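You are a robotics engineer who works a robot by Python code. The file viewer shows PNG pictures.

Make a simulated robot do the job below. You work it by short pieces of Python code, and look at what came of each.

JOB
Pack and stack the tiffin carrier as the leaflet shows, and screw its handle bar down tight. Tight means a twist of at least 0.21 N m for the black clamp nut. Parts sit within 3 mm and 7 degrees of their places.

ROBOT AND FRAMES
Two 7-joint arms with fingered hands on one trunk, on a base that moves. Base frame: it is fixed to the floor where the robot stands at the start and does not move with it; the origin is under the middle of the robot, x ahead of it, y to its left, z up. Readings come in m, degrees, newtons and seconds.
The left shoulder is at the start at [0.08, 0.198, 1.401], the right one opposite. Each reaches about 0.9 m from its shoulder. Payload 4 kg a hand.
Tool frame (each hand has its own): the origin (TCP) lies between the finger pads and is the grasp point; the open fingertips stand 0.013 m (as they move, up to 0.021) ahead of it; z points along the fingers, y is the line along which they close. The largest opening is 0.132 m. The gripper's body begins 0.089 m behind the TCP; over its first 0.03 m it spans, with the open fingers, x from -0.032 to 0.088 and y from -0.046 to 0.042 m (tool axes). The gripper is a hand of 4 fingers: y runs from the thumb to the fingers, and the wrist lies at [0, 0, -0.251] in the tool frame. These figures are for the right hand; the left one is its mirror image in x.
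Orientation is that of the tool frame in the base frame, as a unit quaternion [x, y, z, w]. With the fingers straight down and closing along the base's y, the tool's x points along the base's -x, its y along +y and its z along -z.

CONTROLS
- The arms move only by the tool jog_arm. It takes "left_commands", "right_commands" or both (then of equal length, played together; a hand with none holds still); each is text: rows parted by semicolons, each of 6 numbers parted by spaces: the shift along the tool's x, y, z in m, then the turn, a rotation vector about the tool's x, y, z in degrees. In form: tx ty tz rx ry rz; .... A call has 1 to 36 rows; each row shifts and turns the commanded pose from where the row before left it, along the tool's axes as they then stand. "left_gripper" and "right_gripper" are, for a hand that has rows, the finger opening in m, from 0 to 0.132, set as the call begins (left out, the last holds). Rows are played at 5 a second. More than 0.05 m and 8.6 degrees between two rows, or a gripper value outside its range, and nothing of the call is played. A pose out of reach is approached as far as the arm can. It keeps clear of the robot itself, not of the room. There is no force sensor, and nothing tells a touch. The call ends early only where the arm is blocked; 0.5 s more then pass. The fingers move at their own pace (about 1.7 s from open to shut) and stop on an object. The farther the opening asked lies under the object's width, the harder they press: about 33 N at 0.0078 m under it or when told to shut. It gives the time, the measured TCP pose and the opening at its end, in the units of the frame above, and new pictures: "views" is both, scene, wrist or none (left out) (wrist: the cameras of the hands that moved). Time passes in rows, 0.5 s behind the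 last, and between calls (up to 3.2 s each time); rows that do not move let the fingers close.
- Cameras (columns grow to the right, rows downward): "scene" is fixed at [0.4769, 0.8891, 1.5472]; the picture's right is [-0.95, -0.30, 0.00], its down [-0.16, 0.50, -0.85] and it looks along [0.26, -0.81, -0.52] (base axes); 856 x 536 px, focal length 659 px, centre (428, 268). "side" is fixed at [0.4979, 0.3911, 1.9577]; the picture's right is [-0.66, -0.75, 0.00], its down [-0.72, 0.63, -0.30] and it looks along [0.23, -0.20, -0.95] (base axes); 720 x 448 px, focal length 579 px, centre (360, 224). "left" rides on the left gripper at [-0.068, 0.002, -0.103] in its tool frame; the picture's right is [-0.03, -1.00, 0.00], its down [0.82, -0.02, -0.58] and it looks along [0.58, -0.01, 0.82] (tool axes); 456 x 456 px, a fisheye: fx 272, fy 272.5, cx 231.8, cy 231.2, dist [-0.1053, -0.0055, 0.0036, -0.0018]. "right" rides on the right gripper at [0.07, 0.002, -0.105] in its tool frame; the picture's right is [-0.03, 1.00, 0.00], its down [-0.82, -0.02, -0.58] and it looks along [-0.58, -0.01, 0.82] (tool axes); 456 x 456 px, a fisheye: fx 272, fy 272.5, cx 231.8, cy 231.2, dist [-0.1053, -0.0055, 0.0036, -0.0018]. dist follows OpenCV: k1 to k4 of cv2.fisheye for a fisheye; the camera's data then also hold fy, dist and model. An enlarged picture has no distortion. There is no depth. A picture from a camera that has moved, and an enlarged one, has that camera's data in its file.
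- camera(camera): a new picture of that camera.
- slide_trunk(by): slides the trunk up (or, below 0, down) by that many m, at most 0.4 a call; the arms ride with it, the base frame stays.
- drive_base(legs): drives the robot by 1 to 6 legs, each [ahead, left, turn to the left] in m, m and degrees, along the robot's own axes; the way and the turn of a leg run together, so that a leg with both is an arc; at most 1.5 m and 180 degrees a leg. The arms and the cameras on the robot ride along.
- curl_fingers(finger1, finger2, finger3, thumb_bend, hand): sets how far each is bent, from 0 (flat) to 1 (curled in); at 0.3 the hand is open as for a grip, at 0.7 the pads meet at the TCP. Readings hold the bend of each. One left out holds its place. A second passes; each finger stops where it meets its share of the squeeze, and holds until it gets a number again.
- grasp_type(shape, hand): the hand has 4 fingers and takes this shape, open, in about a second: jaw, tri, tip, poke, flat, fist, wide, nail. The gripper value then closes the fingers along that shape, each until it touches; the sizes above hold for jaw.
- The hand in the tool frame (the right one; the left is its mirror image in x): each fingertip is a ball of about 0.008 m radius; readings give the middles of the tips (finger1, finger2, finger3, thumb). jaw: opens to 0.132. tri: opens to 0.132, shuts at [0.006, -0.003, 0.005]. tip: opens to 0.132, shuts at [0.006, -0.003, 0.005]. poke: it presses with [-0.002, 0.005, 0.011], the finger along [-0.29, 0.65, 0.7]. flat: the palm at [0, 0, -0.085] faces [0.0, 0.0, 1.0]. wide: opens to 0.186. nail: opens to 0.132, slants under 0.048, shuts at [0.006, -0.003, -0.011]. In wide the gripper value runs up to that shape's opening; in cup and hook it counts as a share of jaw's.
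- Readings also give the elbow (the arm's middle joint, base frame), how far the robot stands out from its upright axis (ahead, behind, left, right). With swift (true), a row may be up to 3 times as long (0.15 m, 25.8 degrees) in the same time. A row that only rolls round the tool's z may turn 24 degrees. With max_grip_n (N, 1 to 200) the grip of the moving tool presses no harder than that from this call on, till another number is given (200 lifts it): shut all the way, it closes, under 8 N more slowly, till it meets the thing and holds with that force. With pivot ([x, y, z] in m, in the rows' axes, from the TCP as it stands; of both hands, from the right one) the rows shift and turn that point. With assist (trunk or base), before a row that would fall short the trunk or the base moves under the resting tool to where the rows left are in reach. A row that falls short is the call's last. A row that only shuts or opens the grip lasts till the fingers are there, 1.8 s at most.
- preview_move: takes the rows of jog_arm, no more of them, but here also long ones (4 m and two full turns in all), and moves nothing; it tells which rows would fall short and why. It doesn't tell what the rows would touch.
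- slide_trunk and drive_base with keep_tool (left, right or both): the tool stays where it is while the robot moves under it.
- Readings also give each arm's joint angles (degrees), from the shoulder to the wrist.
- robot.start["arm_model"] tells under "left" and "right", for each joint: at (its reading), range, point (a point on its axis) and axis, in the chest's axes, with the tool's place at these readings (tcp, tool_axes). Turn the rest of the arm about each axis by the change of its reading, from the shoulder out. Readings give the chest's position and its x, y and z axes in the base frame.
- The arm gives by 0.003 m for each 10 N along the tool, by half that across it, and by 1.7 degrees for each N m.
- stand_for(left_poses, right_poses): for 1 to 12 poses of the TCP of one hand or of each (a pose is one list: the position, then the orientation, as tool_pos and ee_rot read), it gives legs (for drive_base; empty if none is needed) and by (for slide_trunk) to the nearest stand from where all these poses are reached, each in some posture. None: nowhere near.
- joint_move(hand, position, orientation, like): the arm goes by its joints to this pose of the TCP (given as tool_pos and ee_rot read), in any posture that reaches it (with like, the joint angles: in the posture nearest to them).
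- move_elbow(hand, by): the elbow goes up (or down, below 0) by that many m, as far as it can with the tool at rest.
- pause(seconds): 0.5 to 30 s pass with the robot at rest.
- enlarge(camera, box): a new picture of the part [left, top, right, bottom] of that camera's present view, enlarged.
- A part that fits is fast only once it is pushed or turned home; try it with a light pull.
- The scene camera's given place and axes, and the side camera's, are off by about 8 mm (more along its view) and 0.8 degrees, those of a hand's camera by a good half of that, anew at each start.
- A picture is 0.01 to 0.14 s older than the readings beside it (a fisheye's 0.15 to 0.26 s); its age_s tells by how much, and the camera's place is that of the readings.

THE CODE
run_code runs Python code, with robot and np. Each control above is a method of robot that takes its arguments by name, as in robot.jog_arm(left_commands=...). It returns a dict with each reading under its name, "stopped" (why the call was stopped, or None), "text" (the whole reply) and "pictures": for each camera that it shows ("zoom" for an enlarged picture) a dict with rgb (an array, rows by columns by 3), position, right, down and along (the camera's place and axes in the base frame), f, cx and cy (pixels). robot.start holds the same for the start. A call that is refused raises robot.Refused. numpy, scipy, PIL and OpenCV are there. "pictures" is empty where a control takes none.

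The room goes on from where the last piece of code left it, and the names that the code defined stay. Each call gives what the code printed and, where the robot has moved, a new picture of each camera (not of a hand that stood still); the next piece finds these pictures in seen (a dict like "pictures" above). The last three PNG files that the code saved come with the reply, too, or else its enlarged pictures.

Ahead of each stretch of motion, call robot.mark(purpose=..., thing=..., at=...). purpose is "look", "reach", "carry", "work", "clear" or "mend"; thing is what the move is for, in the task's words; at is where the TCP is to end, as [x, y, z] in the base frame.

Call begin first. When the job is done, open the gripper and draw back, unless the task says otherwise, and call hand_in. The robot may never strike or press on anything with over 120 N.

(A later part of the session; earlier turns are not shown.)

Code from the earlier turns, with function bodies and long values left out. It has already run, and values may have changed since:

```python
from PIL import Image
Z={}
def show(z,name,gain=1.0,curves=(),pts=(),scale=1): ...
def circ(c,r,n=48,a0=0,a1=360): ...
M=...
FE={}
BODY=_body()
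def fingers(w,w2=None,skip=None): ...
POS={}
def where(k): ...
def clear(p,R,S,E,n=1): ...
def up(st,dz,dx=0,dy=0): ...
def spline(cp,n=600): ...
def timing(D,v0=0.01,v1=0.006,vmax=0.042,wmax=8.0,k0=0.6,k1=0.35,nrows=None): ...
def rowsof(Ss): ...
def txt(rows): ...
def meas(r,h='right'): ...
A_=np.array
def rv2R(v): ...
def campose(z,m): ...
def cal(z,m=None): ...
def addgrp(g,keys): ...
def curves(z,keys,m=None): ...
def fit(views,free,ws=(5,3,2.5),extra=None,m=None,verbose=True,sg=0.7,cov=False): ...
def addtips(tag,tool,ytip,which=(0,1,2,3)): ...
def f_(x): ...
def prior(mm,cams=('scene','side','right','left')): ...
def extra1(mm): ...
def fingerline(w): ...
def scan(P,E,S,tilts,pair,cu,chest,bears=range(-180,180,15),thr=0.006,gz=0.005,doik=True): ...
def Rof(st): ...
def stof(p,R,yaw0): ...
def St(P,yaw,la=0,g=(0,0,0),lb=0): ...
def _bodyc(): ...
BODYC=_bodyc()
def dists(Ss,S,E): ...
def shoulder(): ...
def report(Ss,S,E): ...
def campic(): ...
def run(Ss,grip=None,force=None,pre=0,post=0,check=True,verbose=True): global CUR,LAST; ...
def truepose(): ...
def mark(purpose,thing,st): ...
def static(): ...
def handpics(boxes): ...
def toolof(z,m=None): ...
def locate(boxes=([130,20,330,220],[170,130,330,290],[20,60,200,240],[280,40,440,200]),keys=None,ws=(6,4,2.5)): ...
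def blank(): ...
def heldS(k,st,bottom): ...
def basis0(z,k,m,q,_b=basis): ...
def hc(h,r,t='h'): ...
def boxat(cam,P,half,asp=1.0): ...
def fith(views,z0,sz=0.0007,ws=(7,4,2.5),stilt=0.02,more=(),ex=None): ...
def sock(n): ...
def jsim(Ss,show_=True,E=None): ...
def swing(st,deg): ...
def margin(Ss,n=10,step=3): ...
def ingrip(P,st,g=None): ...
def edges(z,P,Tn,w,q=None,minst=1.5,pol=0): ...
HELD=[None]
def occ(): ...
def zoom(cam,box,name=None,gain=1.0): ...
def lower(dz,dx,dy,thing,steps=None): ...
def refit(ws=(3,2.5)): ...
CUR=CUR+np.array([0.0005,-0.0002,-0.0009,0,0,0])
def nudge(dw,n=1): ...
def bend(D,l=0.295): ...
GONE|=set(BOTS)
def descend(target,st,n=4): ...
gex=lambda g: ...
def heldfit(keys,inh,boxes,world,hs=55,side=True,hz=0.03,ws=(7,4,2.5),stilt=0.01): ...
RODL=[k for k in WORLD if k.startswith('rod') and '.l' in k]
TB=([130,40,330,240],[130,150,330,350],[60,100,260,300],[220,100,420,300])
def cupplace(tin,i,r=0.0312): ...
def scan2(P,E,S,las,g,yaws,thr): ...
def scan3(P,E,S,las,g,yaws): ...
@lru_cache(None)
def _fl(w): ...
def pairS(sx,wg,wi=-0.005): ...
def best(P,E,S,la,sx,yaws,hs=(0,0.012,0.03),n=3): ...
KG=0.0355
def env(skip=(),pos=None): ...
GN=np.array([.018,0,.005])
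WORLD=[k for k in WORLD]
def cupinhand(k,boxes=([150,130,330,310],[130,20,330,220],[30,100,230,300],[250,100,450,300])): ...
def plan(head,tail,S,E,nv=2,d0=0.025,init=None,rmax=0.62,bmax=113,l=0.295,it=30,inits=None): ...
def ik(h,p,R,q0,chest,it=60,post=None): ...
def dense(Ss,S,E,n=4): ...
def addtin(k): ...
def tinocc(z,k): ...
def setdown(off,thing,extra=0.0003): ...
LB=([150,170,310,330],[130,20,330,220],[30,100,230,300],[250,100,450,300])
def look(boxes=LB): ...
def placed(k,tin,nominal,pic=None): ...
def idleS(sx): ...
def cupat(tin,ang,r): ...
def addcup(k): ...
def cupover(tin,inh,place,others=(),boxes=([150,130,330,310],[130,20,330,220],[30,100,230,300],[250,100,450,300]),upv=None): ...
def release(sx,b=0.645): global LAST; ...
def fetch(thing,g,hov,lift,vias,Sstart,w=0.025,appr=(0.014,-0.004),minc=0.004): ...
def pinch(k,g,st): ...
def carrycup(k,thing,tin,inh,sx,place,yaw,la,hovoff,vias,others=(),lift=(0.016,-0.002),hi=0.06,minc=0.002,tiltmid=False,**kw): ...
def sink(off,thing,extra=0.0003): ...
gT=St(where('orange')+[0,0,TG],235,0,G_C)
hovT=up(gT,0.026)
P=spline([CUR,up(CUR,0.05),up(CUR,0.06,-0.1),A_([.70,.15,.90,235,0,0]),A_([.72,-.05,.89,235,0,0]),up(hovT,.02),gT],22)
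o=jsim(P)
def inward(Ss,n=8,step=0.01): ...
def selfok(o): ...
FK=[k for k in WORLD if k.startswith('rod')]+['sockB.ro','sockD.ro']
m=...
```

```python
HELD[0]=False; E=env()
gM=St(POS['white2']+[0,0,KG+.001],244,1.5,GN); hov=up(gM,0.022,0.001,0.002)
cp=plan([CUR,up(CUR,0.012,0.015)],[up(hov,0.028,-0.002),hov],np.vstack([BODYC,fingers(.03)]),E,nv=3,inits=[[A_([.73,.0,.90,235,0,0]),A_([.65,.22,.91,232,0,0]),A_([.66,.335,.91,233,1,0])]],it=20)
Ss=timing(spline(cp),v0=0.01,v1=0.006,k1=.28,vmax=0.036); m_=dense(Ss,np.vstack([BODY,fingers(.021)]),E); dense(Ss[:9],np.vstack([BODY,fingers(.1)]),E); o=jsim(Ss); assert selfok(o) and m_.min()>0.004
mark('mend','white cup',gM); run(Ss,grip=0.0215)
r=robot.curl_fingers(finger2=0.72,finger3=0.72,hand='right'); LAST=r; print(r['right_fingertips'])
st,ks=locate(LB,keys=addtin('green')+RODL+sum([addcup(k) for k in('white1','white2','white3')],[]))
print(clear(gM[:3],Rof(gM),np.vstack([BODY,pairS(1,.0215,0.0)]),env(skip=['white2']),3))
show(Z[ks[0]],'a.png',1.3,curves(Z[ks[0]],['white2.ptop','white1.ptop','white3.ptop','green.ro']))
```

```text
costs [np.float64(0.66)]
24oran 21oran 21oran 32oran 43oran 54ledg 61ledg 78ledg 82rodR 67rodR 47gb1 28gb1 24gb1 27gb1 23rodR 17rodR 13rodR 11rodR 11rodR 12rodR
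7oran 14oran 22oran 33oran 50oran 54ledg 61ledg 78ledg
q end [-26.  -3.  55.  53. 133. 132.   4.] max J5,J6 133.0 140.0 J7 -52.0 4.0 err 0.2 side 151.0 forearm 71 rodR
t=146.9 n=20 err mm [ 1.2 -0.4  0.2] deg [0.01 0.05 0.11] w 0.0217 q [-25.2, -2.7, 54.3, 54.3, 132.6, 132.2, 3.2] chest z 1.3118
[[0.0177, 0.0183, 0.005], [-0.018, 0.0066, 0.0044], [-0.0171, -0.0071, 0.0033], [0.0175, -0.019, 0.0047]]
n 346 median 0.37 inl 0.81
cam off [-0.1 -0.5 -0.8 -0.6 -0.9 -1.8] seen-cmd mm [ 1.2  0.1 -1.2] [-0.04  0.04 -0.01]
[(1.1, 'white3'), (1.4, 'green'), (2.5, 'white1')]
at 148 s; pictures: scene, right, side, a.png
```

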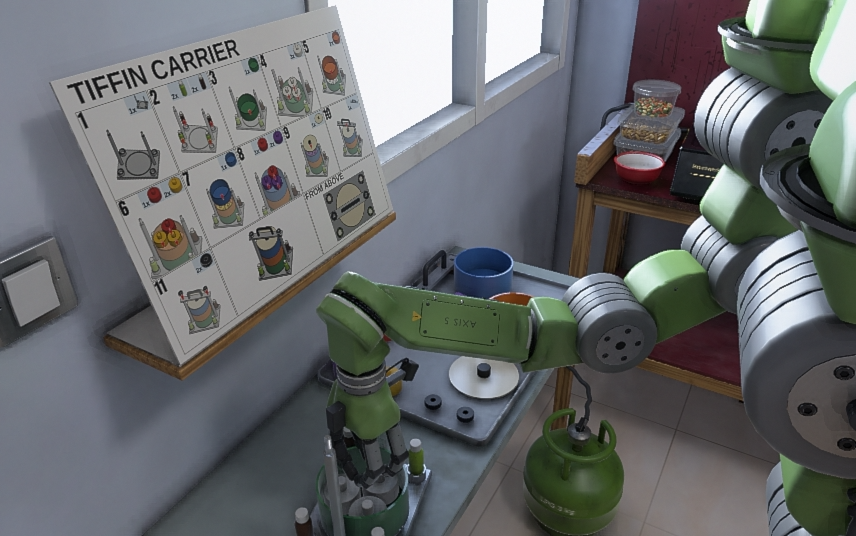

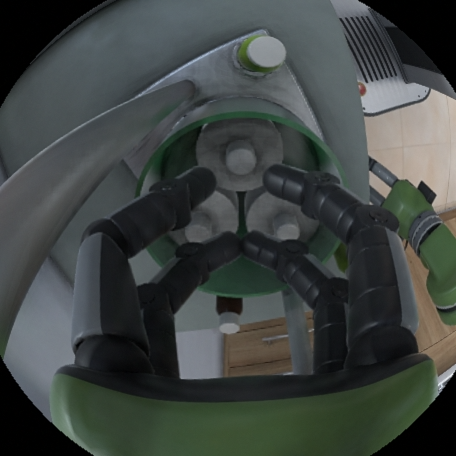

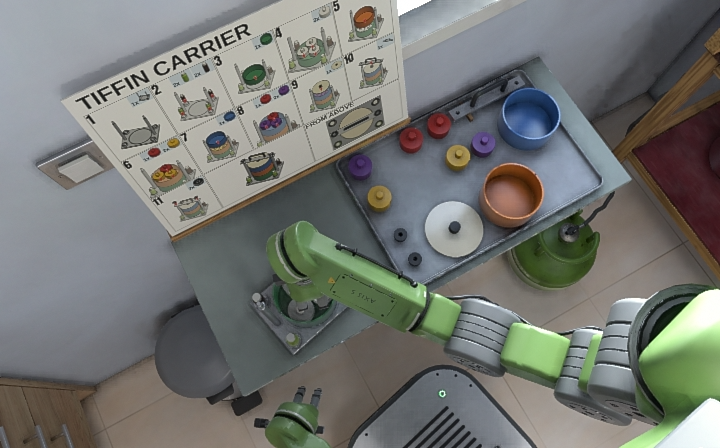

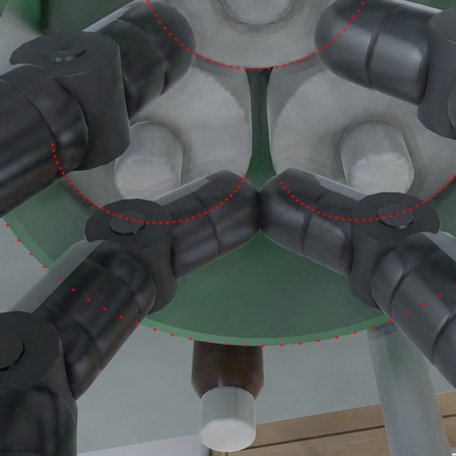

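```python
descend(gM+[-0.0005,0.0004,0,0,0,0],st,n=3)
r=robot.curl_fingers(finger1=0.675,thumb_bend=0.675,hand='right'); LAST=r; print(r['right_fingertips'])
place=cupat('green',240,.031)
def seecup(k,tin,guess,pic='a.png'):
    M.update(hx=guess[0],hy=guess[1],hz=guess[2],htx=0,hty=0)
    g,ks=handpics(([150,90,330,270],[130,20,330,220],[30,100,230,300],[250,100,450,300])); gk=[g+str(i) for i in range(6)]; W_=addtin(tin)
    m,rep=fit({k_:W_+RODL for k_ in ks},gk,ws=(6,4,2.5),extra=gex(g),verbose=False)
    for k_ in gk: M[k_]=m[k_]
    Z['s']=zoom('scene',boxat('scene',guess+[0,0,.03],45,1.6))
    for k_ in(ks[0],'s'): tinocc(Z[k_],tin)
    FE['hc.topa']=(hc(.0243,0.0249),'all',0)
    m,rep=fit({ks[0]:['hc.topa'],'s':['hc.top']},['hx','hy'],ws=(6,4,2.5)); M.update(hx=m['hx'],hy=m['hy']); show(Z[ks[0]],pic,1.4,curves(Z[ks[0]],['hc.topa']+W_))
    return np.array([m['hx'],m['hy'],guess[2]])
now=seecup('white2','green',POS['white2']); d=place-now; print(d*1000); d[2]=0; assert np.linalg.norm(d)<0.004
run(np.array([CUR,up(CUR,0.0015),up(CUR,0.0015,d[0],d[1]),up(CUR,-0.0002,d[0],d[1])]),check=False)
now=seecup('white2','green',place,'b.png'); print((place-now)*1000,LAST['right_fingertips'])
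```

```text
t=148.9 n=3 err mm [ 1.4  0.8 -1.2] deg [ 0.01 -0.01  0.01] w 0.0217 q [-25.3, -2.8, 51.2, 55.4, 134.9, 128.5, 5.8] chest z 1.3118
[[0.0181, 0.0138, 0.0057], [-0.018, 0.0066, 0.0044], [-0.0171, -0.0071, 0.0033], [0.0185, -0.0131, 0.007]]
n 42 median 0.52 inl 0.67
[-0.2164  0.5159 -0.1764]
t=151.0 n=3 err mm [0.5 1.  0.6] deg [ 0.01 -0.07 -0.09] w 0.0122 q [-25.4, -3.1, 51.3, 55.6, 134.9, 128.5, 5.8] chest z 1.3118
n 36 median 0.89 inl 0.53
[ 0.1037 -0.4176  0.    ] [[0.0181, 0.0138, 0.0057], [-0.018, 0.0066, 0.0044], [-0.0171, -0.0071, 0.0033], [0.0185, -0.0131, 0.007]]
at 151 s; pictures: scene, right, side, a.png, b.png
```

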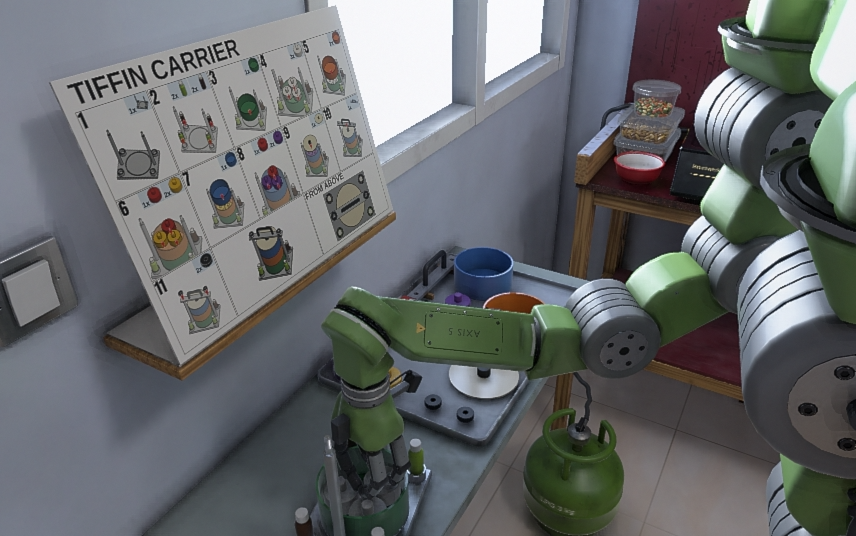

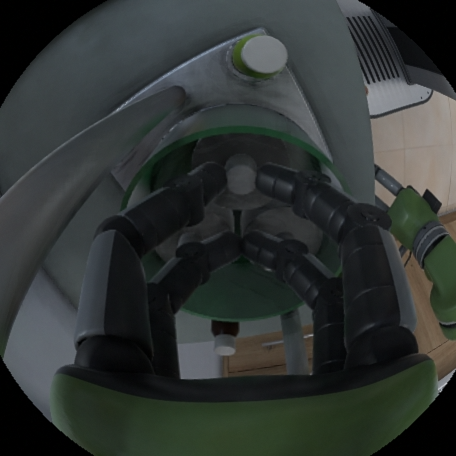

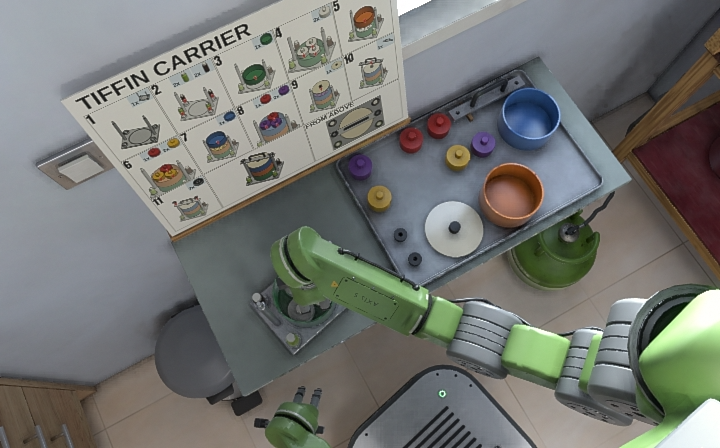

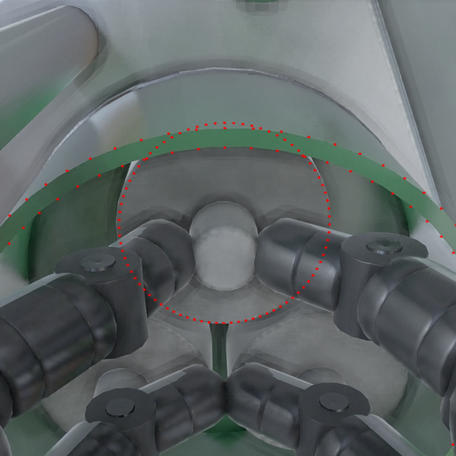

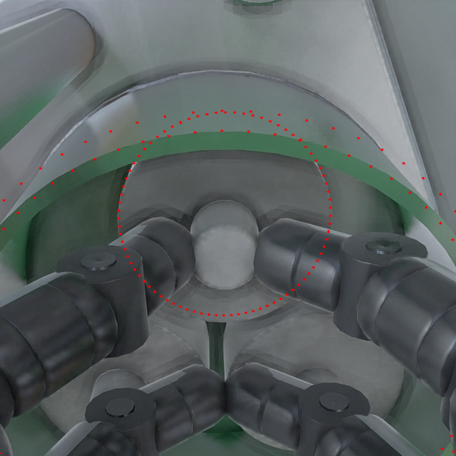

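```python
POS['white2']=place.copy(); mark('clear','white cup',up(CUR,0.06,-0.095)); release(1,0.636)
E=env(); Sa=timing(spline([CUR,up(CUR,0.025,0.001,0.001),up(CUR,0.045,-0.005,0.002),up(CUR,0.055,-0.05,0.002),up(CUR,0.06,-0.095,-0.005)+[0,0,0,-11,0,0]]),v0=0.006,k0=0.6,v1=0.022,k1=.8)
m_=dense(Sa,np.vstack([BODY,pairS(1,.022,0)]),E); assert m_[1:].min()>0.002; run(Sa)
_fith=fith
def fith(views,z0,sz=0.0007,ws=(7,4,2.5),stilt=0.02,more=(),ex=None):
    fr_=['hx','hy','hz','htx','hty']+list(more)
    m,rep=fit(views,fr_,ws=ws,extra=lambda mm:[(mm['hz']-z0)/sz,mm['htx']/stilt,mm['hty']/stilt]+(ex(mm) if ex else []))
    for k in fr_: M[k]=m[k]
    return np.array([m['hx'],m['hy'],m['hz']])
def checkcups(tin,ks,pic='a.png'):
    Z['s']=zoom('scene',boxat('scene',POS[tin]+[0,0,.04],45,1.6));Z['d']=zoom('side',boxat('side',POS[tin]+[0,0,.04],38,1.6)); cv=[]
    for k_ in('s','d'): tinocc(Z[k_],tin)
    for k,a0 in ks:
        p=POS[k]; M.update(hx=p[0],hy=p[1],hz=POS[tin][2]+0.0069,htx=0,htx_=0,hty=0); nom=cupat(tin,a0,.031)
        m,rep=fit({'d':['hc.top','hc.bot'],'s':['hc.top']},['hx','hy'],ws=(7,4,2.5),verbose=False); M.update(hx=m['hx'],hy=m['hy']); POS[k]=np.array([m['hx'],m['hy'],m['hz']])
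        d=(POS[k]-nom)[:2]*1000; print(k,'off mm',d.round(1),round(np.hypot(*d),1),[x[2:] for x in rep]); cv+=curves(Z['d'],['hc.top','hc.bot'])
    show(Z['d'],pic,1.3,cv); return cv
cv=checkcups('green',[('white3',0),('white1',120),('white2',240)]); show(Z['s'],'b.png',1.3,[circ(POS[k]+[0,0,.0246],.0252) for k in('white1','white2','white3')])
```

```text
[[0.0177, 0.0199, 0.0046], [-0.018, 0.0066, 0.0044], [-0.0171, -0.0071, 0.0033], [0.0185, -0.0207, 0.0052]] None
1gree 4whit 10rodR 9rodR 13rodR 34rodR
t=153.8 n=6 err mm [1.4 0.6 1.6] deg [-0.18  0.09 -0.15] w 0.0248 q [-31.4, -26.3, 69.8, 70.9, 120.1, 148.3, 8.6] chest z 1.3118
white3 off mm [0.8 0.6] 1.0 [(24, 0.4), (14, 0.33), (22, 0.09)]
white1 off mm [-1.5 -0. ] 1.5 [(22, 0.36), (40, 0.12)]
white2 off mm [-0.6 -1.4] 1.5 [(25, 0.1)]
at 154 s; pictures: scene, right, side, a.png, b.png
```

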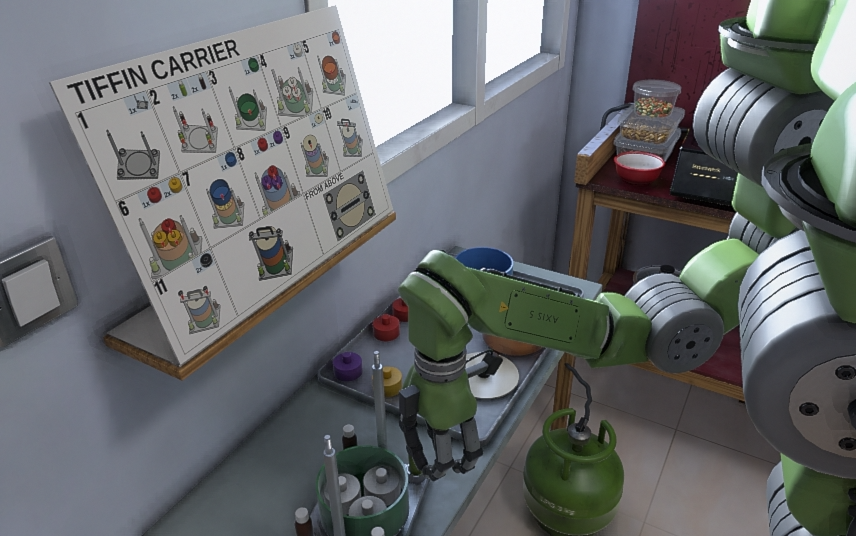

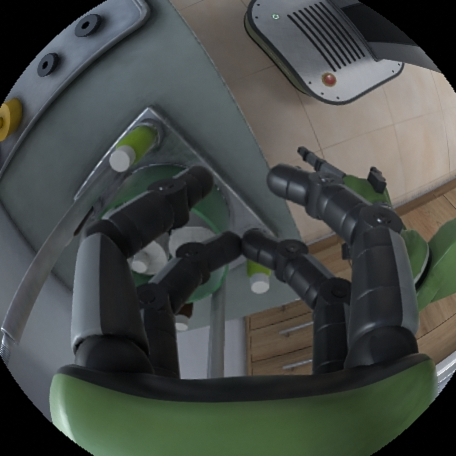

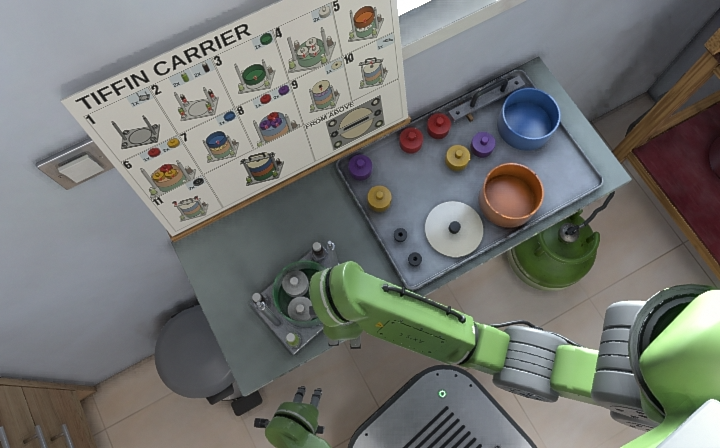

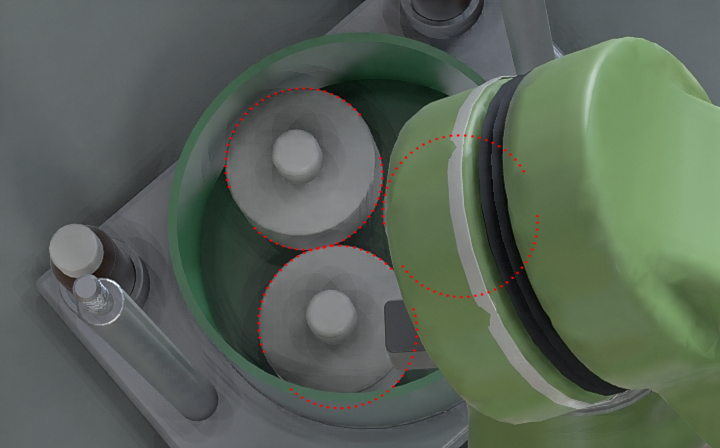

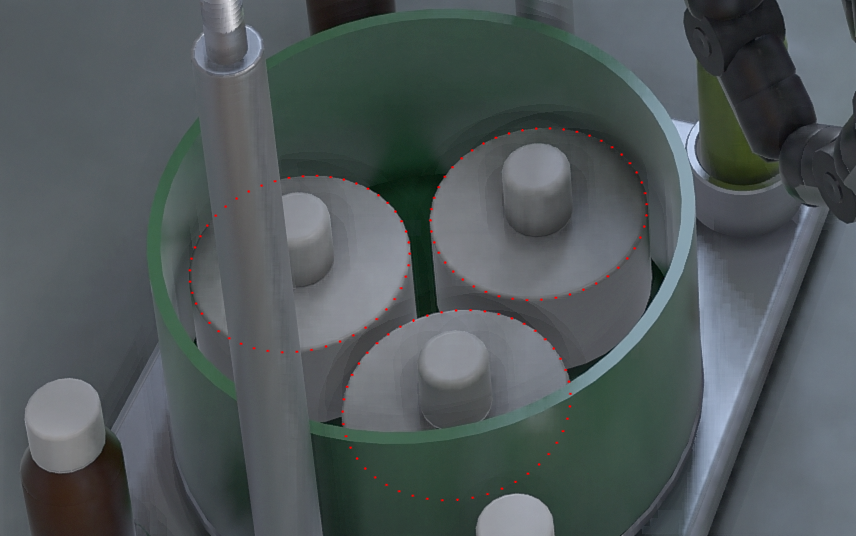

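```python
import inspect,time
r=robot.camera(camera='scene'); Image.fromarray(r['pictures']['scene']['rgb']).resize((1284,804)).save('a.png')
r=robot.camera(camera='side'); Image.fromarray(r['pictures']['side']['rgb']).resize((1440,896)).save('b.png')
print(LAST['text'])
```

```text
time: 153.8
left_tool_pos: [0.5706, 0.5178, 0.6068]
left_ee_rot: [-0.36, 0.933, 0.0, -0.001]
left_gripper_width: 0.1317
left_shape: jaw
left_bend: [0.3, 0.3, 0.3, 0.3]
left_fingertips: [[-0.0176, 0.0741, 0.0057], [0.0178, 0.0746, 0.0053], [0.0183, -0.0742, 0.0052], [-0.0181, -0.0743, 0.0051]]
left_joint angles: [-2.7, -16.6, 4.6, 85.6, 154.3, 87.5, -71.0]
left_elbow: [0.2854, 0.5265, 0.9793]
right_tool_pos: [0.6491, 0.3252, 0.9068]
right_ee_rot: [-0.445, 0.896, 0.005, 0.013]
right_gripper_width: 0.0248
right_shape: fingers
right_bend: [0.63, 0.71, 0.71, 0.63]
right_fingertips: [[0.0177, 0.0199, 0.0046], [-0.018, 0.0066, 0.0044], [-0.0171, -0.0071, 0.0033], [0.0187, -0.0212, 0.0051]]
right_joint angles: [-31.4, -26.3, 69.8, 70.9, 120.1, 148.3, 8.6]
right_elbow: [0.3936, 0.1678, 1.0626]
right joints allow a turn about the tool's z of: [170.0, -190.0]
trunk travel left (down, up): [-0.721, 0.119]
robot x, y, heading: [0.2544, 0.3266, 0.3]
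stands out: [0.451, 0.275, 0.275, 0.315]
chest position: [0.2578, 0.3286, 1.3118]
chest axes: [[1.0, 0.0043, -0.0014], [-0.0043, 1.0, -0.0005], [0.0014, 0.0005, 1.0]]
at 154 s; pictures: a.png, b.png
```

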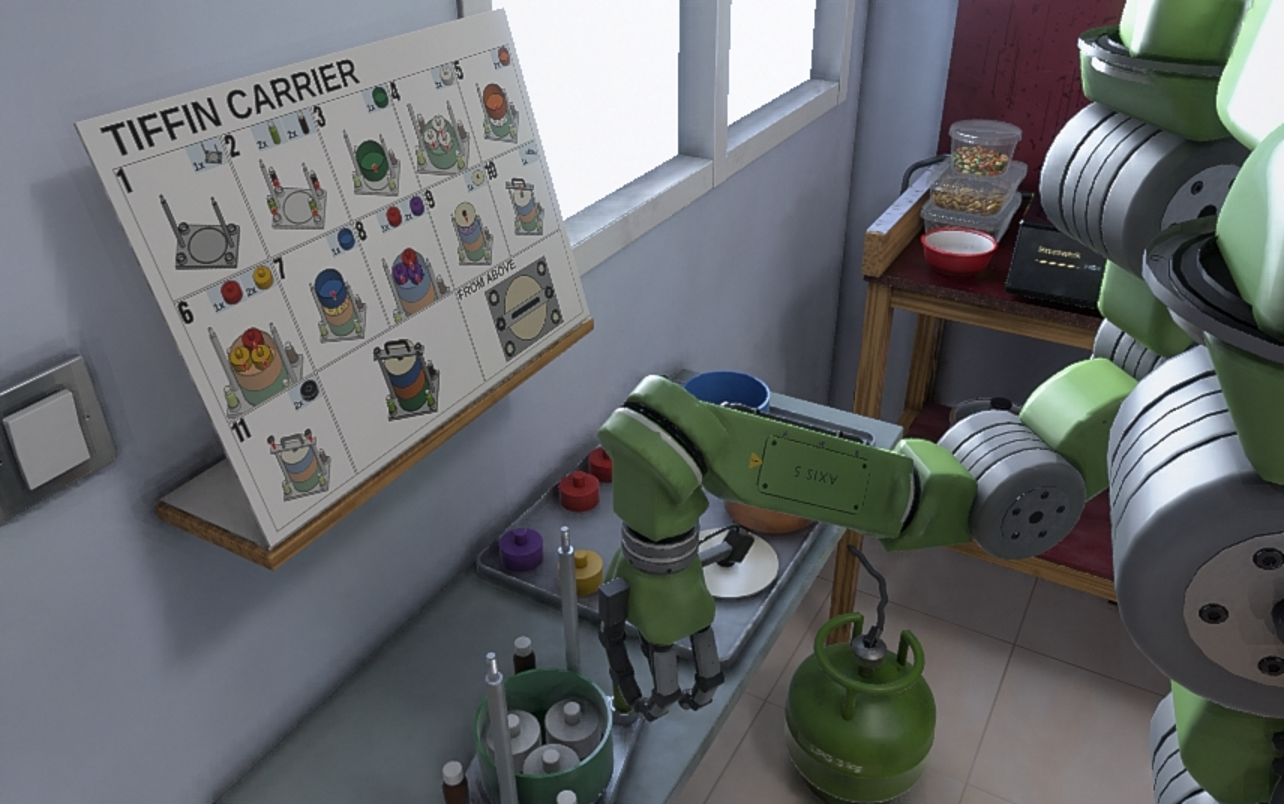

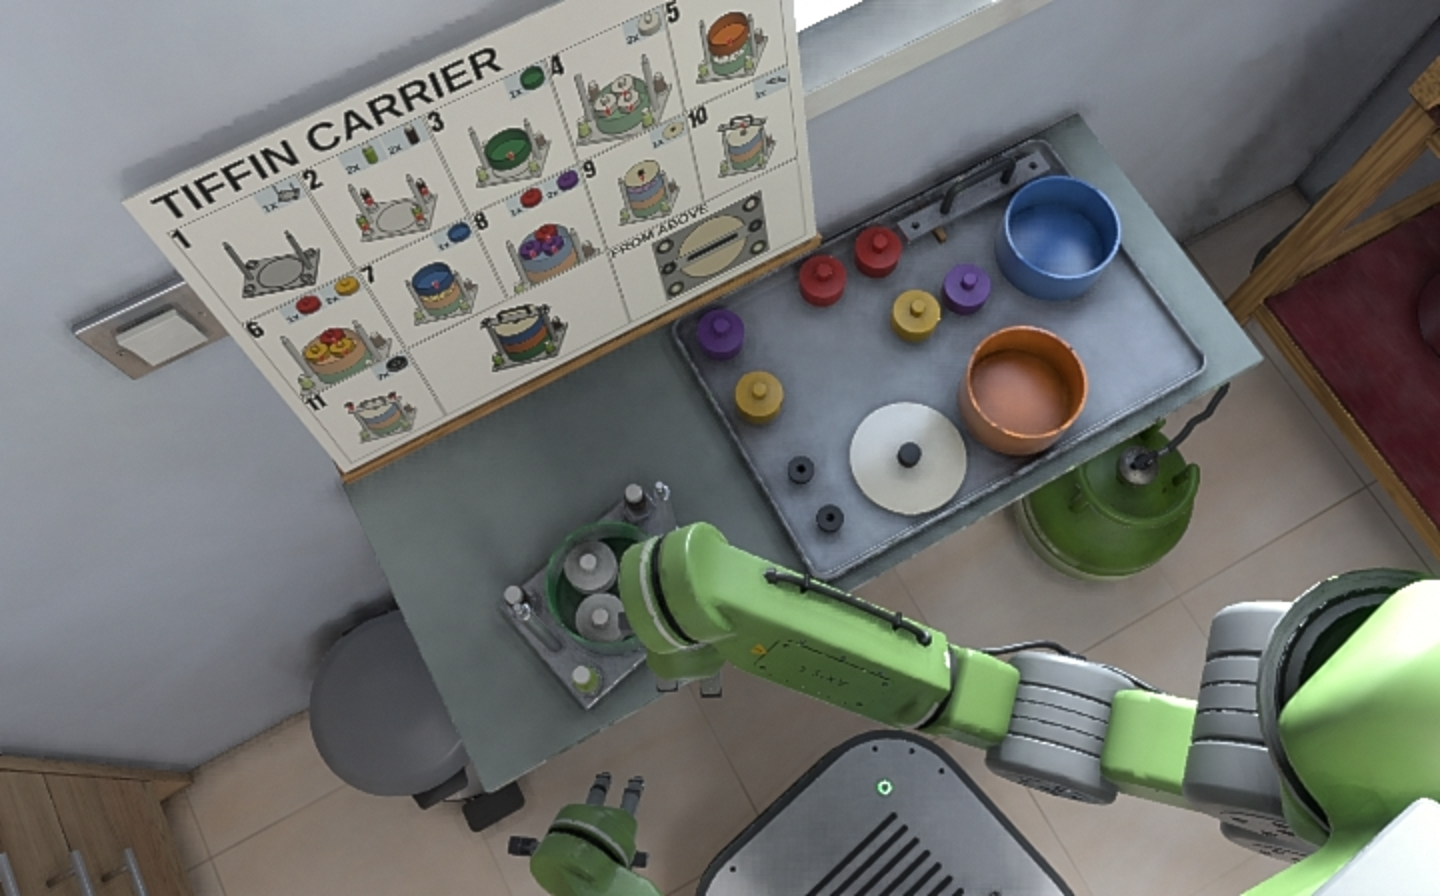

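```python
HELD[0]=False; E=env(); hov=up(gT,0.026)
cp=plan([CUR,up(CUR,0.001,-0.008,-0.01)],[up(hov,0.02,0.005,0.012),hov],np.vstack([BODYC,fingers(0.129)]),E,nv=2,inits=[[A_([.66,.2,.91,235,0,0]),A_([.67,0.02,.90,235,0,0])]],it=20)
Sb=timing(spline(cp),v0=0.012,v1=0.007,vmax=0.04); m2=dense(Sb,np.vstack([BODY,fingers(.129)]),E); o=jsim(np.vstack([Sb,[gT]])); print(selfok(o)); print(Sb.round(3))
print(robot.preview_move(right_commands=txt(rowsof(Sb)))['text'])
```

```text
costs [np.float64(0.533)]
28rodR 23rodR 25rodR 45gb1 59rodR 59nut1 58nut1 48ledg 44ledg 32oran 23oran 22oran 19oran 16oran 13oran
q end [ 40. -24.  69.  56. 135. 127. -50.] max J5,J6 135.0 148.0 J7 -53.0 8.0 err 0.2 side 152.0 forearm 82 ledge
trunk: [[0.009, 0.159]]
False
[[  0.648   0.325   0.905 233.      1.5     0.   ]
 [  0.644   0.309   0.903 232.89    1.441  -0.076]
 [  0.644   0.28    0.897 232.588   1.278  -0.284]
 [  0.648   0.242   0.887 232.155   1.015  -0.577]
 [  0.654   0.203   0.879 231.948   0.072  -0.582]
 [  0.661   0.164   0.874 232.055  -1.777  -0.191]
 [  0.669   0.126   0.872 232.445  -4.436   0.555]
 [  0.677   0.087   0.872 233.024  -7.296   1.451]
 [  0.679   0.047   0.873 233.557  -8.583   1.923]
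 [  0.675   0.008   0.875 234.011  -8.077   1.9  ]
 [  0.664  -0.03    0.878 234.377  -5.869   1.404]
 [  0.652  -0.062   0.88  234.642  -3.377   0.808]
 [  0.643  -0.084   0.879 234.817  -1.727   0.413]
 [  0.637  -0.099   0.876 234.926  -0.698   0.167]
 [  0.633  -0.109   0.871 234.984  -0.154   0.037]
 [  0.631  -0.114   0.865 235.      0.      0.   ]]
every row is in reach
right fingertips at the last pose, as now bent (base frame): [[0.605, -0.117, 0.86], [0.636, -0.095, 0.861], [0.647, -0.103, 0.861], [0.637, -0.141, 0.86]]
at 154 s; pictures: scene, side
```

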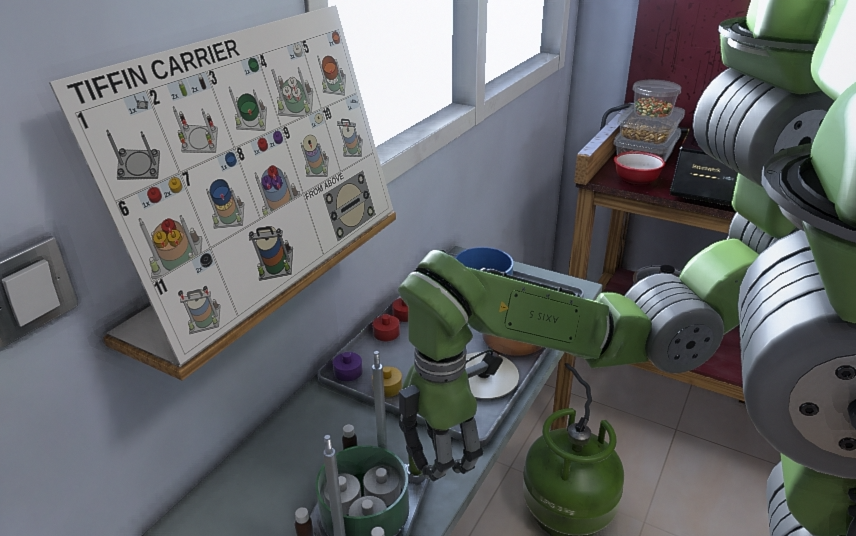

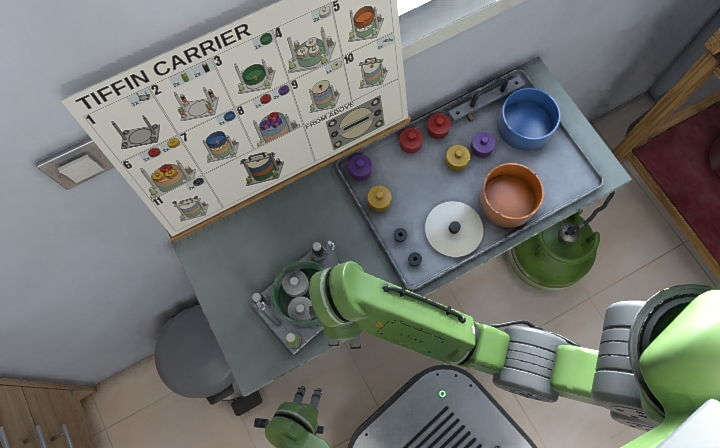

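```python
cp=[CUR,A_([.648,.29,.905,233.5,1,0]),A_([.675,.18,.895,234,-2,0]),A_([.715,0.03,.89,235,-5,0]),up(hov,0.02,0.012,0.012),hov]
Sb=timing(spline(cp),v0=0.012,v1=0.007,vmax=0.04); m2=dense(Sb,np.vstack([BODY,fingers(.129)]),E); o=jsim(np.vstack([Sb,[gT]])); ok=selfok(o); print(ok)
if ok and m2.min()>0.008:
    mark('reach','orange tin',gT); run(Sb,grip=0.129); st,ks=look(TB); show(Z[ks[0]],'a.png',1.3,curves(Z[ks[0]],static()))
```

```text
25rodR 16rodR 17rodR 33rodR 44rodR 62rodR 64yell 51ledg 44ledg 44ledg 44oran 32oran 26oran 21oran 16oran 13oran
q end [ 40. -24.  70.  55. 135. 126. -49.] max J5,J6 135.0 148.0 J7 -52.0 8.0 err 0.1 side 151.0 forearm 78 ledge
True
t=157.5 n=16 err mm [ 1.5 -0.  -0.3] deg [-0.23 -0.2   0.11] w 0.1303 q [40.0, -25.6, 74.5, 55.3, 131.9, 131.3, -52.4] chest z 1.3113
n 571 median 0.19 inl 0.92
cam off [-0.4 -1.   1.   1.2 -1.   0.2] seen-cmd mm [-0.3  0.9 -1.4] [-0.19 -0.07  0.13]
at 158 s; pictures: scene, right, side, a.png
```

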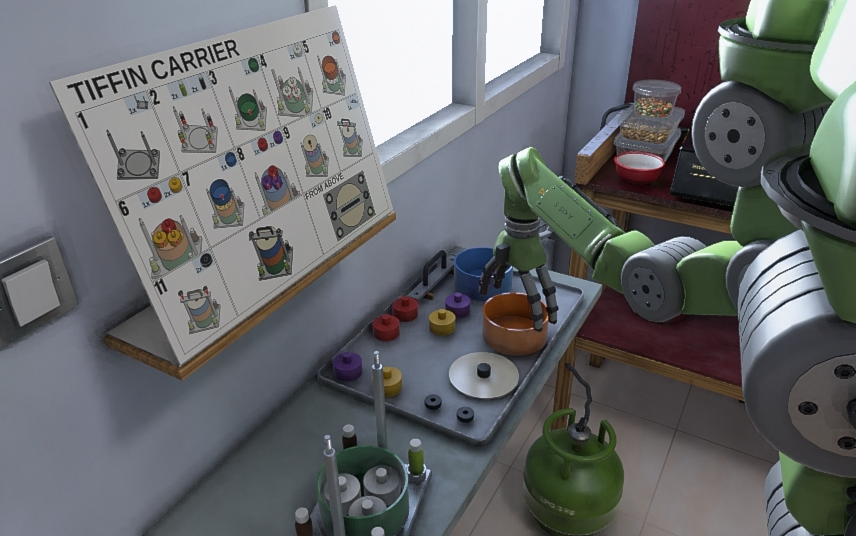

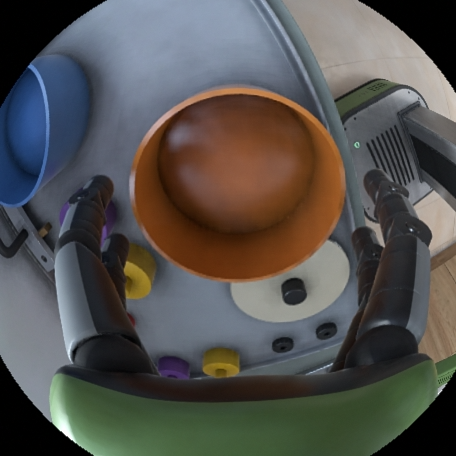

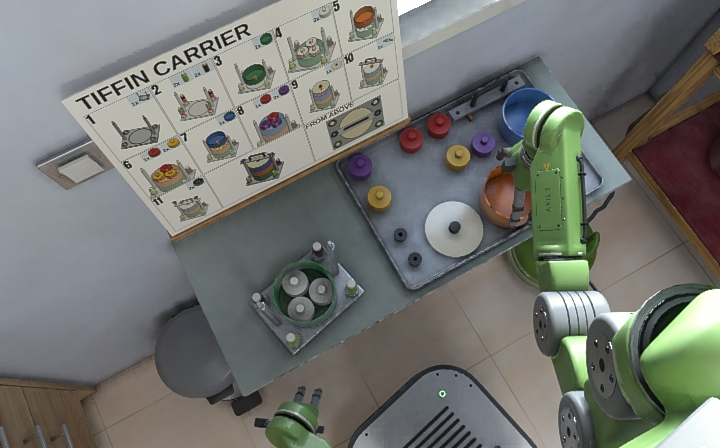

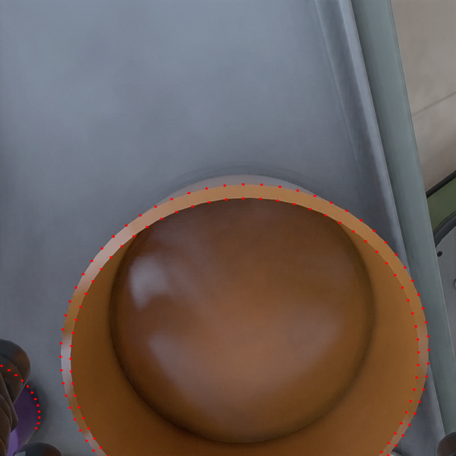

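```python
descend(gT,st); r=run([CUR],grip=0.105,force=22,post=1); print(r['right_fingertips'])
GONE.add('orange'); inh=np.array([0,0,0.0532]); 
b=where('orange'); inh0=Rof(CUR).T@(b-CUR[:3]); print(inh0)
hb,ks=heldfit(['ht.ro','ht.ri'],inh0,TB,static(),hs=55); p,R=toolof(Z[ks[0]]); inh=R.T@(hb-p); print('moved',((hb-b)*1000).round(1), M['htx'],M['hty'])
show(Z[ks[0]],'a.png',1.3,curves(Z[ks[0]],['ht.ro','ht.ri'])); show(Z['s'],'b.png',1.3,curves(Z['s'],['ht.ro','ht.ri']))
```

```text
t=159.4 n=4 err mm [1.3 1.1 0.4] deg [-0.23  0.15 -0.21] w 0.1303 q [40.3, -24.4, 70.2, 55.2, 136.0, 125.7, -49.0] chest z 1.3141
t=160.5 n=1 err mm [1.1 1.3 0.9] deg [-0.23  0.2  -0.36] w 0.1153 q [40.3, -24.5, 70.3, 55.3, 135.9, 125.8, -49.1] chest z 1.3142
[[0.0183, 0.0625, 0.0056], [-0.0174, 0.0632, 0.0069], [-0.0174, -0.0631, 0.0074], [0.0183, -0.063, 0.0059]]
[-0.0006  0.0007  0.0526]
n 557 median 0.24 inl 0.95
in hand [ 0.8 -0.1 52.2] vs cmd [ 0.2 -0.1  0. ]
moved [ 0.2 -0.1  0. ] 6.705442172488208e-08 8.67477083821481e-08
at 161 s; pictures: scene, right, side, a.png, b.png
```

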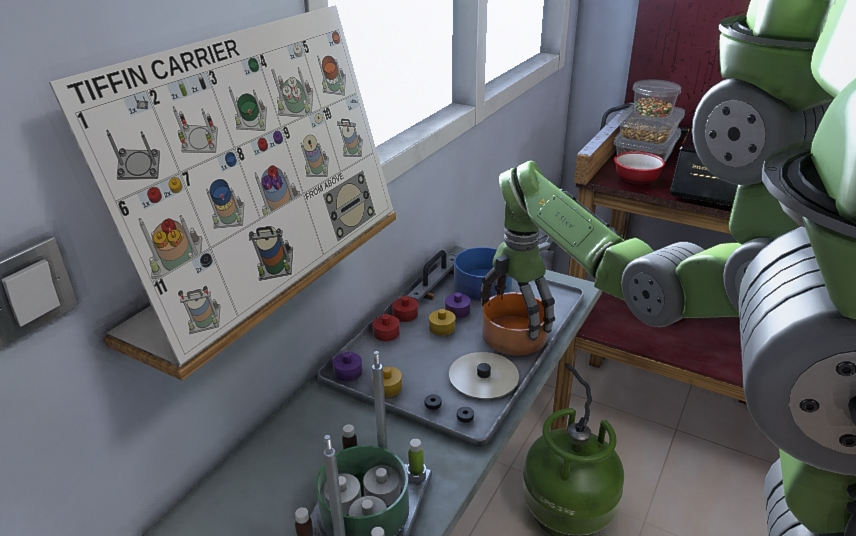

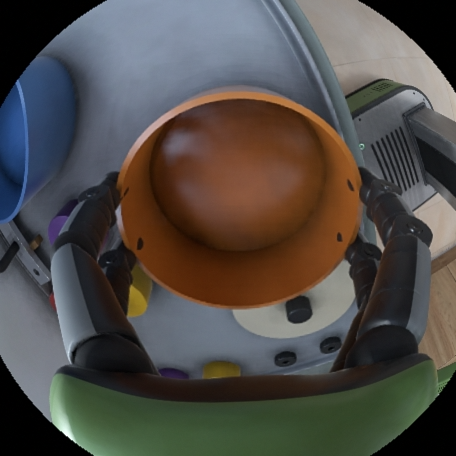

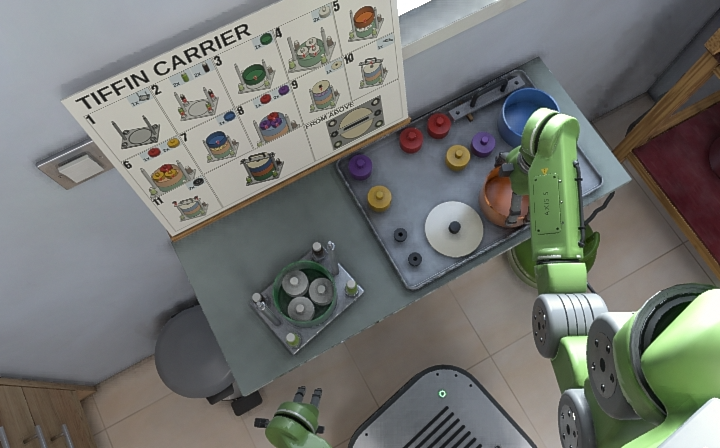

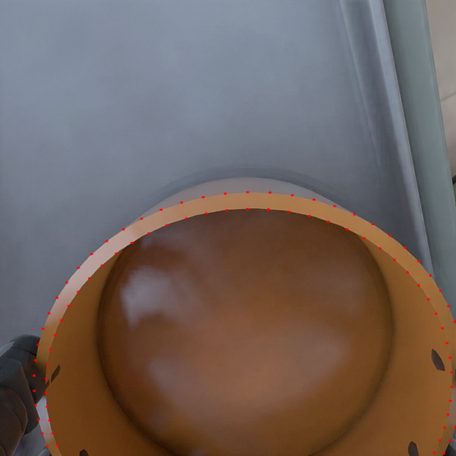

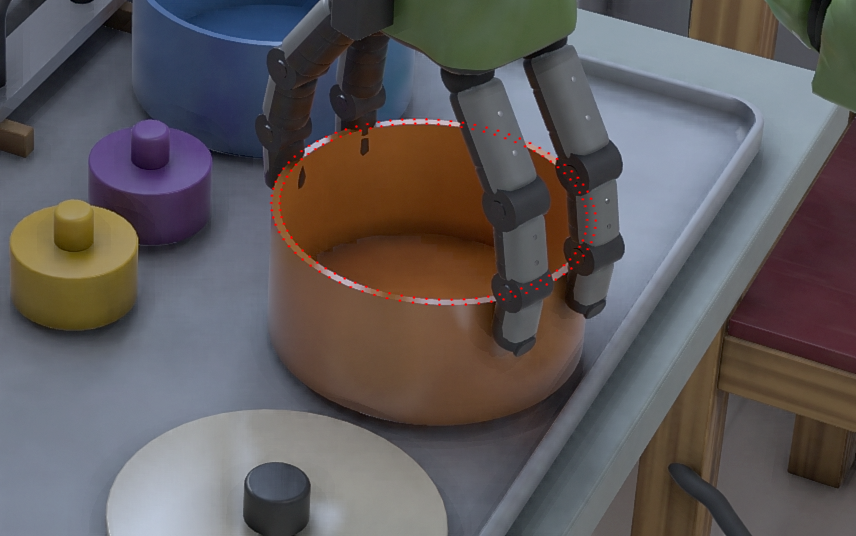

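```python
HELD[0]=True; E=env(skip=['orange']); place=POS['green']+[0,0,0.056]
HS=heldS('orange',CUR,CUR[:3]+Rof(CUR)@inh); a_=np.linspace(0,2*np.pi,48,endpoint=False)
HS=np.vstack([HS,np.c_[.055*np.cos(a_)+inh[0],.055*np.sin(a_)+inh[1],0*a_+inh[2]-0.0004,0*a_+.003]])
S=np.vstack([BODY,fingers(.115),HS])
for y in (230,235,240,245):
    tg=St(place,y,0,inh); print(y,clear(tg[:3],Rof(tg),np.vstack([BODY,fingers(.129)]),{k:v for k,v in E.items() if k!='green'},3))
tg=St(place,235,0,inh); hov=up(tg,0.010,-0.001,-0.0005); print(tg)
cp=[CUR,up(CUR,0.025,0.003,0.002),A_([.69,-.06,.91,235,0,0]),A_([.72,.07,.925,235,0,0]),A_([.655,.2,.925,235,0,0]),A_([.60,.30,.925,235,0,0]),A_([.655,.339,.922,235,0,0]),up(hov,0.008,-0.03,-0.0005),hov]
Ss=timing(spline(cp),v0=0.007,k0=0.4,k1=.22,vmax=0.034); m_=dense(Ss,S,E); o=jsim(Ss); print(selfok(o),len(Ss)); print(Ss[:,:3].round(3).tolist())
```

```text
230 [(22.0, 'rodL'), (22.3, 'rodR'), (31.5, 'gb2')]
235 [(24.8, 'rodR'), (25.0, 'rodL'), (32.0, 'gb2')]
240 [(22.4, 'rodR'), (27.7, 'rodL'), (33.2, 'gb2')]
245 [(16.2, 'rodR'), (25.7, 'rodL'), (35.4, 'gb2')]
[  0.7502   0.3421   0.9033 235.       0.       0.    ]
-2tabl 6tabl 17lidk 26lidk 34yell 38yell 48yell 49ledg 46ledg 51ledg 63yell 46gb1 25gb1 14gb1 13gb1 16gb1 23gree 16gree 15gree 12rodR 8rodR 8rodR 10gree 8gree 7gree
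q end [-27.   1.  58.  52. 123. 144.   6.] max J5,J6 136.0 154.0 J7 -50.0 6.0 err 0.2 side 153.0 forearm 85 leaflet
True 26
[[0.631, -0.115, 0.841], [0.633, -0.114, 0.849], [0.638, -0.11, 0.86], [0.647, -0.101, 0.874], [0.664, -0.085, 0.89], [0.682, -0.059, 0.903], [0.695, -0.029, 0.912], [0.704, 0.003, 0.917], [0.709, 0.036, 0.921], [0.708, 0.07, 0.923], [0.701, 0.103, 0.925], [0.688, 0.134, 0.925], [0.673, 0.165, 0.925], [0.657, 0.195, 0.925], [0.641, 0.225, 0.925], [0.625, 0.255, 0.925], [0.614, 0.287, 0.925], [0.625, 0.317, 0.924], [0.651, 0.333, 0.922], [0.676, 0.339, 0.922], [0.696, 0.34, 0.921], [0.712, 0.341, 0.92], [0.724, 0.341, 0.919], [0.735, 0.341, 0.917], [0.743, 0.341, 0.915], [0.749, 0.342, 0.913]]
at 161 s; pictures: none, as the robot has not moved
```

```python
mark('carry','orange tin',tg); run(Ss)
def tinover(inh,place):
    b=CUR[:3]+Rof(CUR)@inh; p,R=meas(LAST); b=p+R@inh; M.update(hx=b[0],hy=b[1],hz=b[2],htx=0,hty=0)
    Z['s']=zoom('scene',boxat('scene',b+[0,0,.02],55,1.6));Z['d']=zoom('side',boxat('side',b+[0,0,.03],45,1.6))
    hb=fith({'s':['ht.ro','ht.ri'],'d':['ht.ro','ht.ri']},b[2],sz=0.0015,stilt=0.01)
    print('off',((hb-place)*1000).round(1),'tilt',round(M['htx'],4),round(M['hty'],4),'by readings',((b-place)*1000).round(1))
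    show(Z['s'],'a.png',1.3,curves(Z['s'],['ht.ro','ht.ri'])); show(Z['d'],'b.png',1.3,curves(Z['d'],['ht.ro','ht.ri'])); return hb-place
off=tinover(inh,place)
```

```text
t=166.2 n=25 err mm [-0.4  0.1 -1.6] deg [-0.23  0.1  -0.31] w 0.1151 q [-26.9, -0.6, 60.8, 50.2, 124.1, 142.4, 6.6] chest z 1.3114
n 125 median 0.27 inl 0.9
off [-0.3  0.1  8.2] tilt 0.0 0.0 by readings [-1.2 -0.5  8.4]
at 166 s; pictures: scene, right, side, a.png, b.png
```

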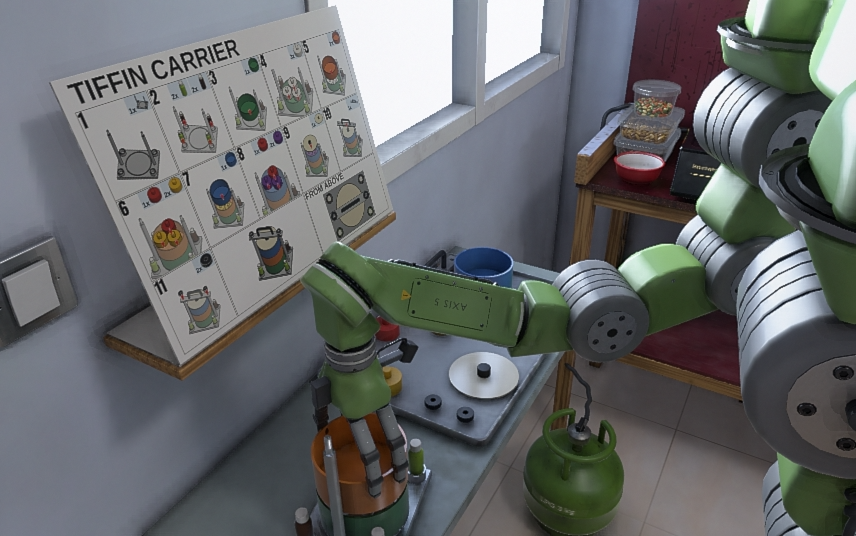

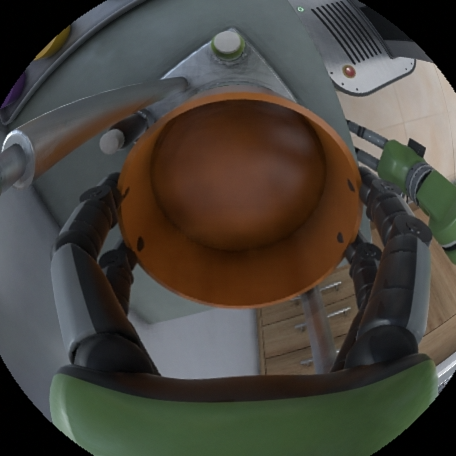

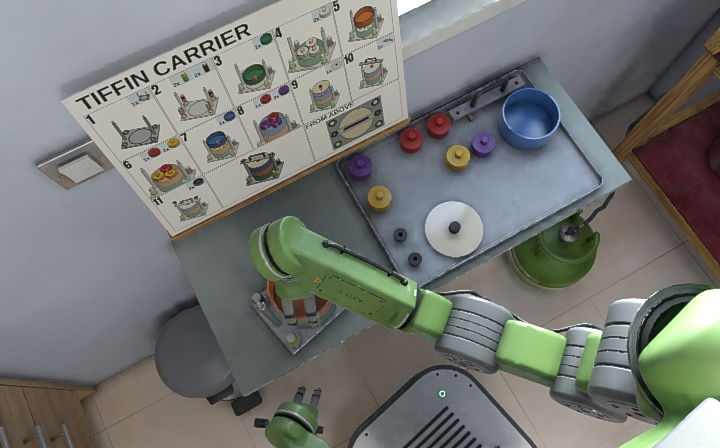

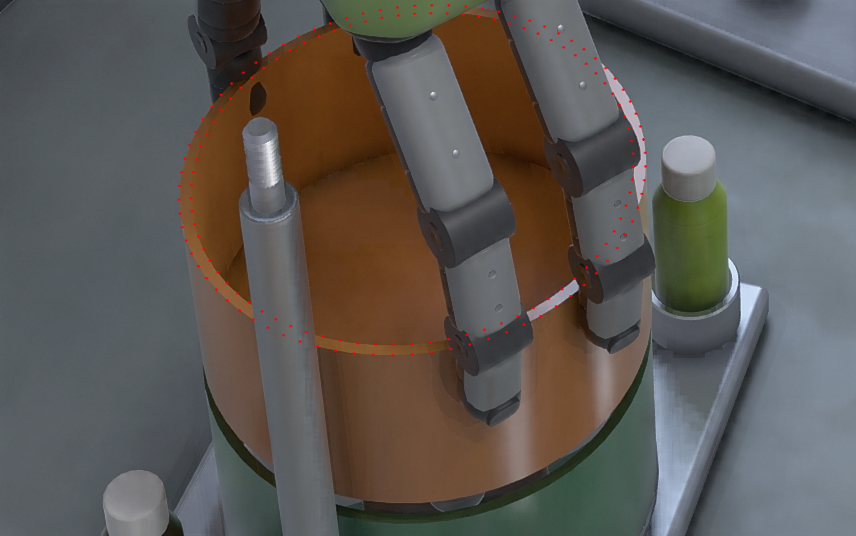

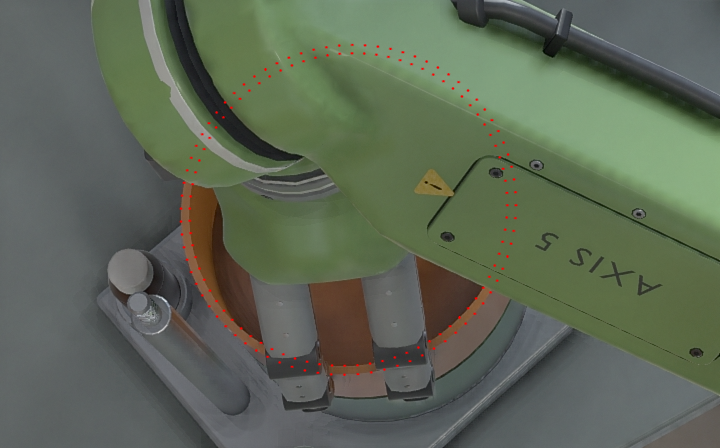

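```python
lower(off[2]+0.0006,-off[0],-off[1],'orange tin',steps=[0.006,0.0035,0.0012]); off=tinover(inh,place)
```

```text
t=167.5 n=4 err mm [ 1.4  0.2 -0.8] deg [-0.23  0.2  -0.36] w 0.1151 q [-26.8, 0.0, 58.8, 50.8, 125.5, 140.7, 7.8] chest z 1.3114
n 124 median 0.32 inl 0.93
off [ 1.   0.4 -0. ] tilt -0.0 0.0 by readings [ 1.1 -0.4  0.4]
at 167 s; pictures: scene, right, side, a.png, b.png
```

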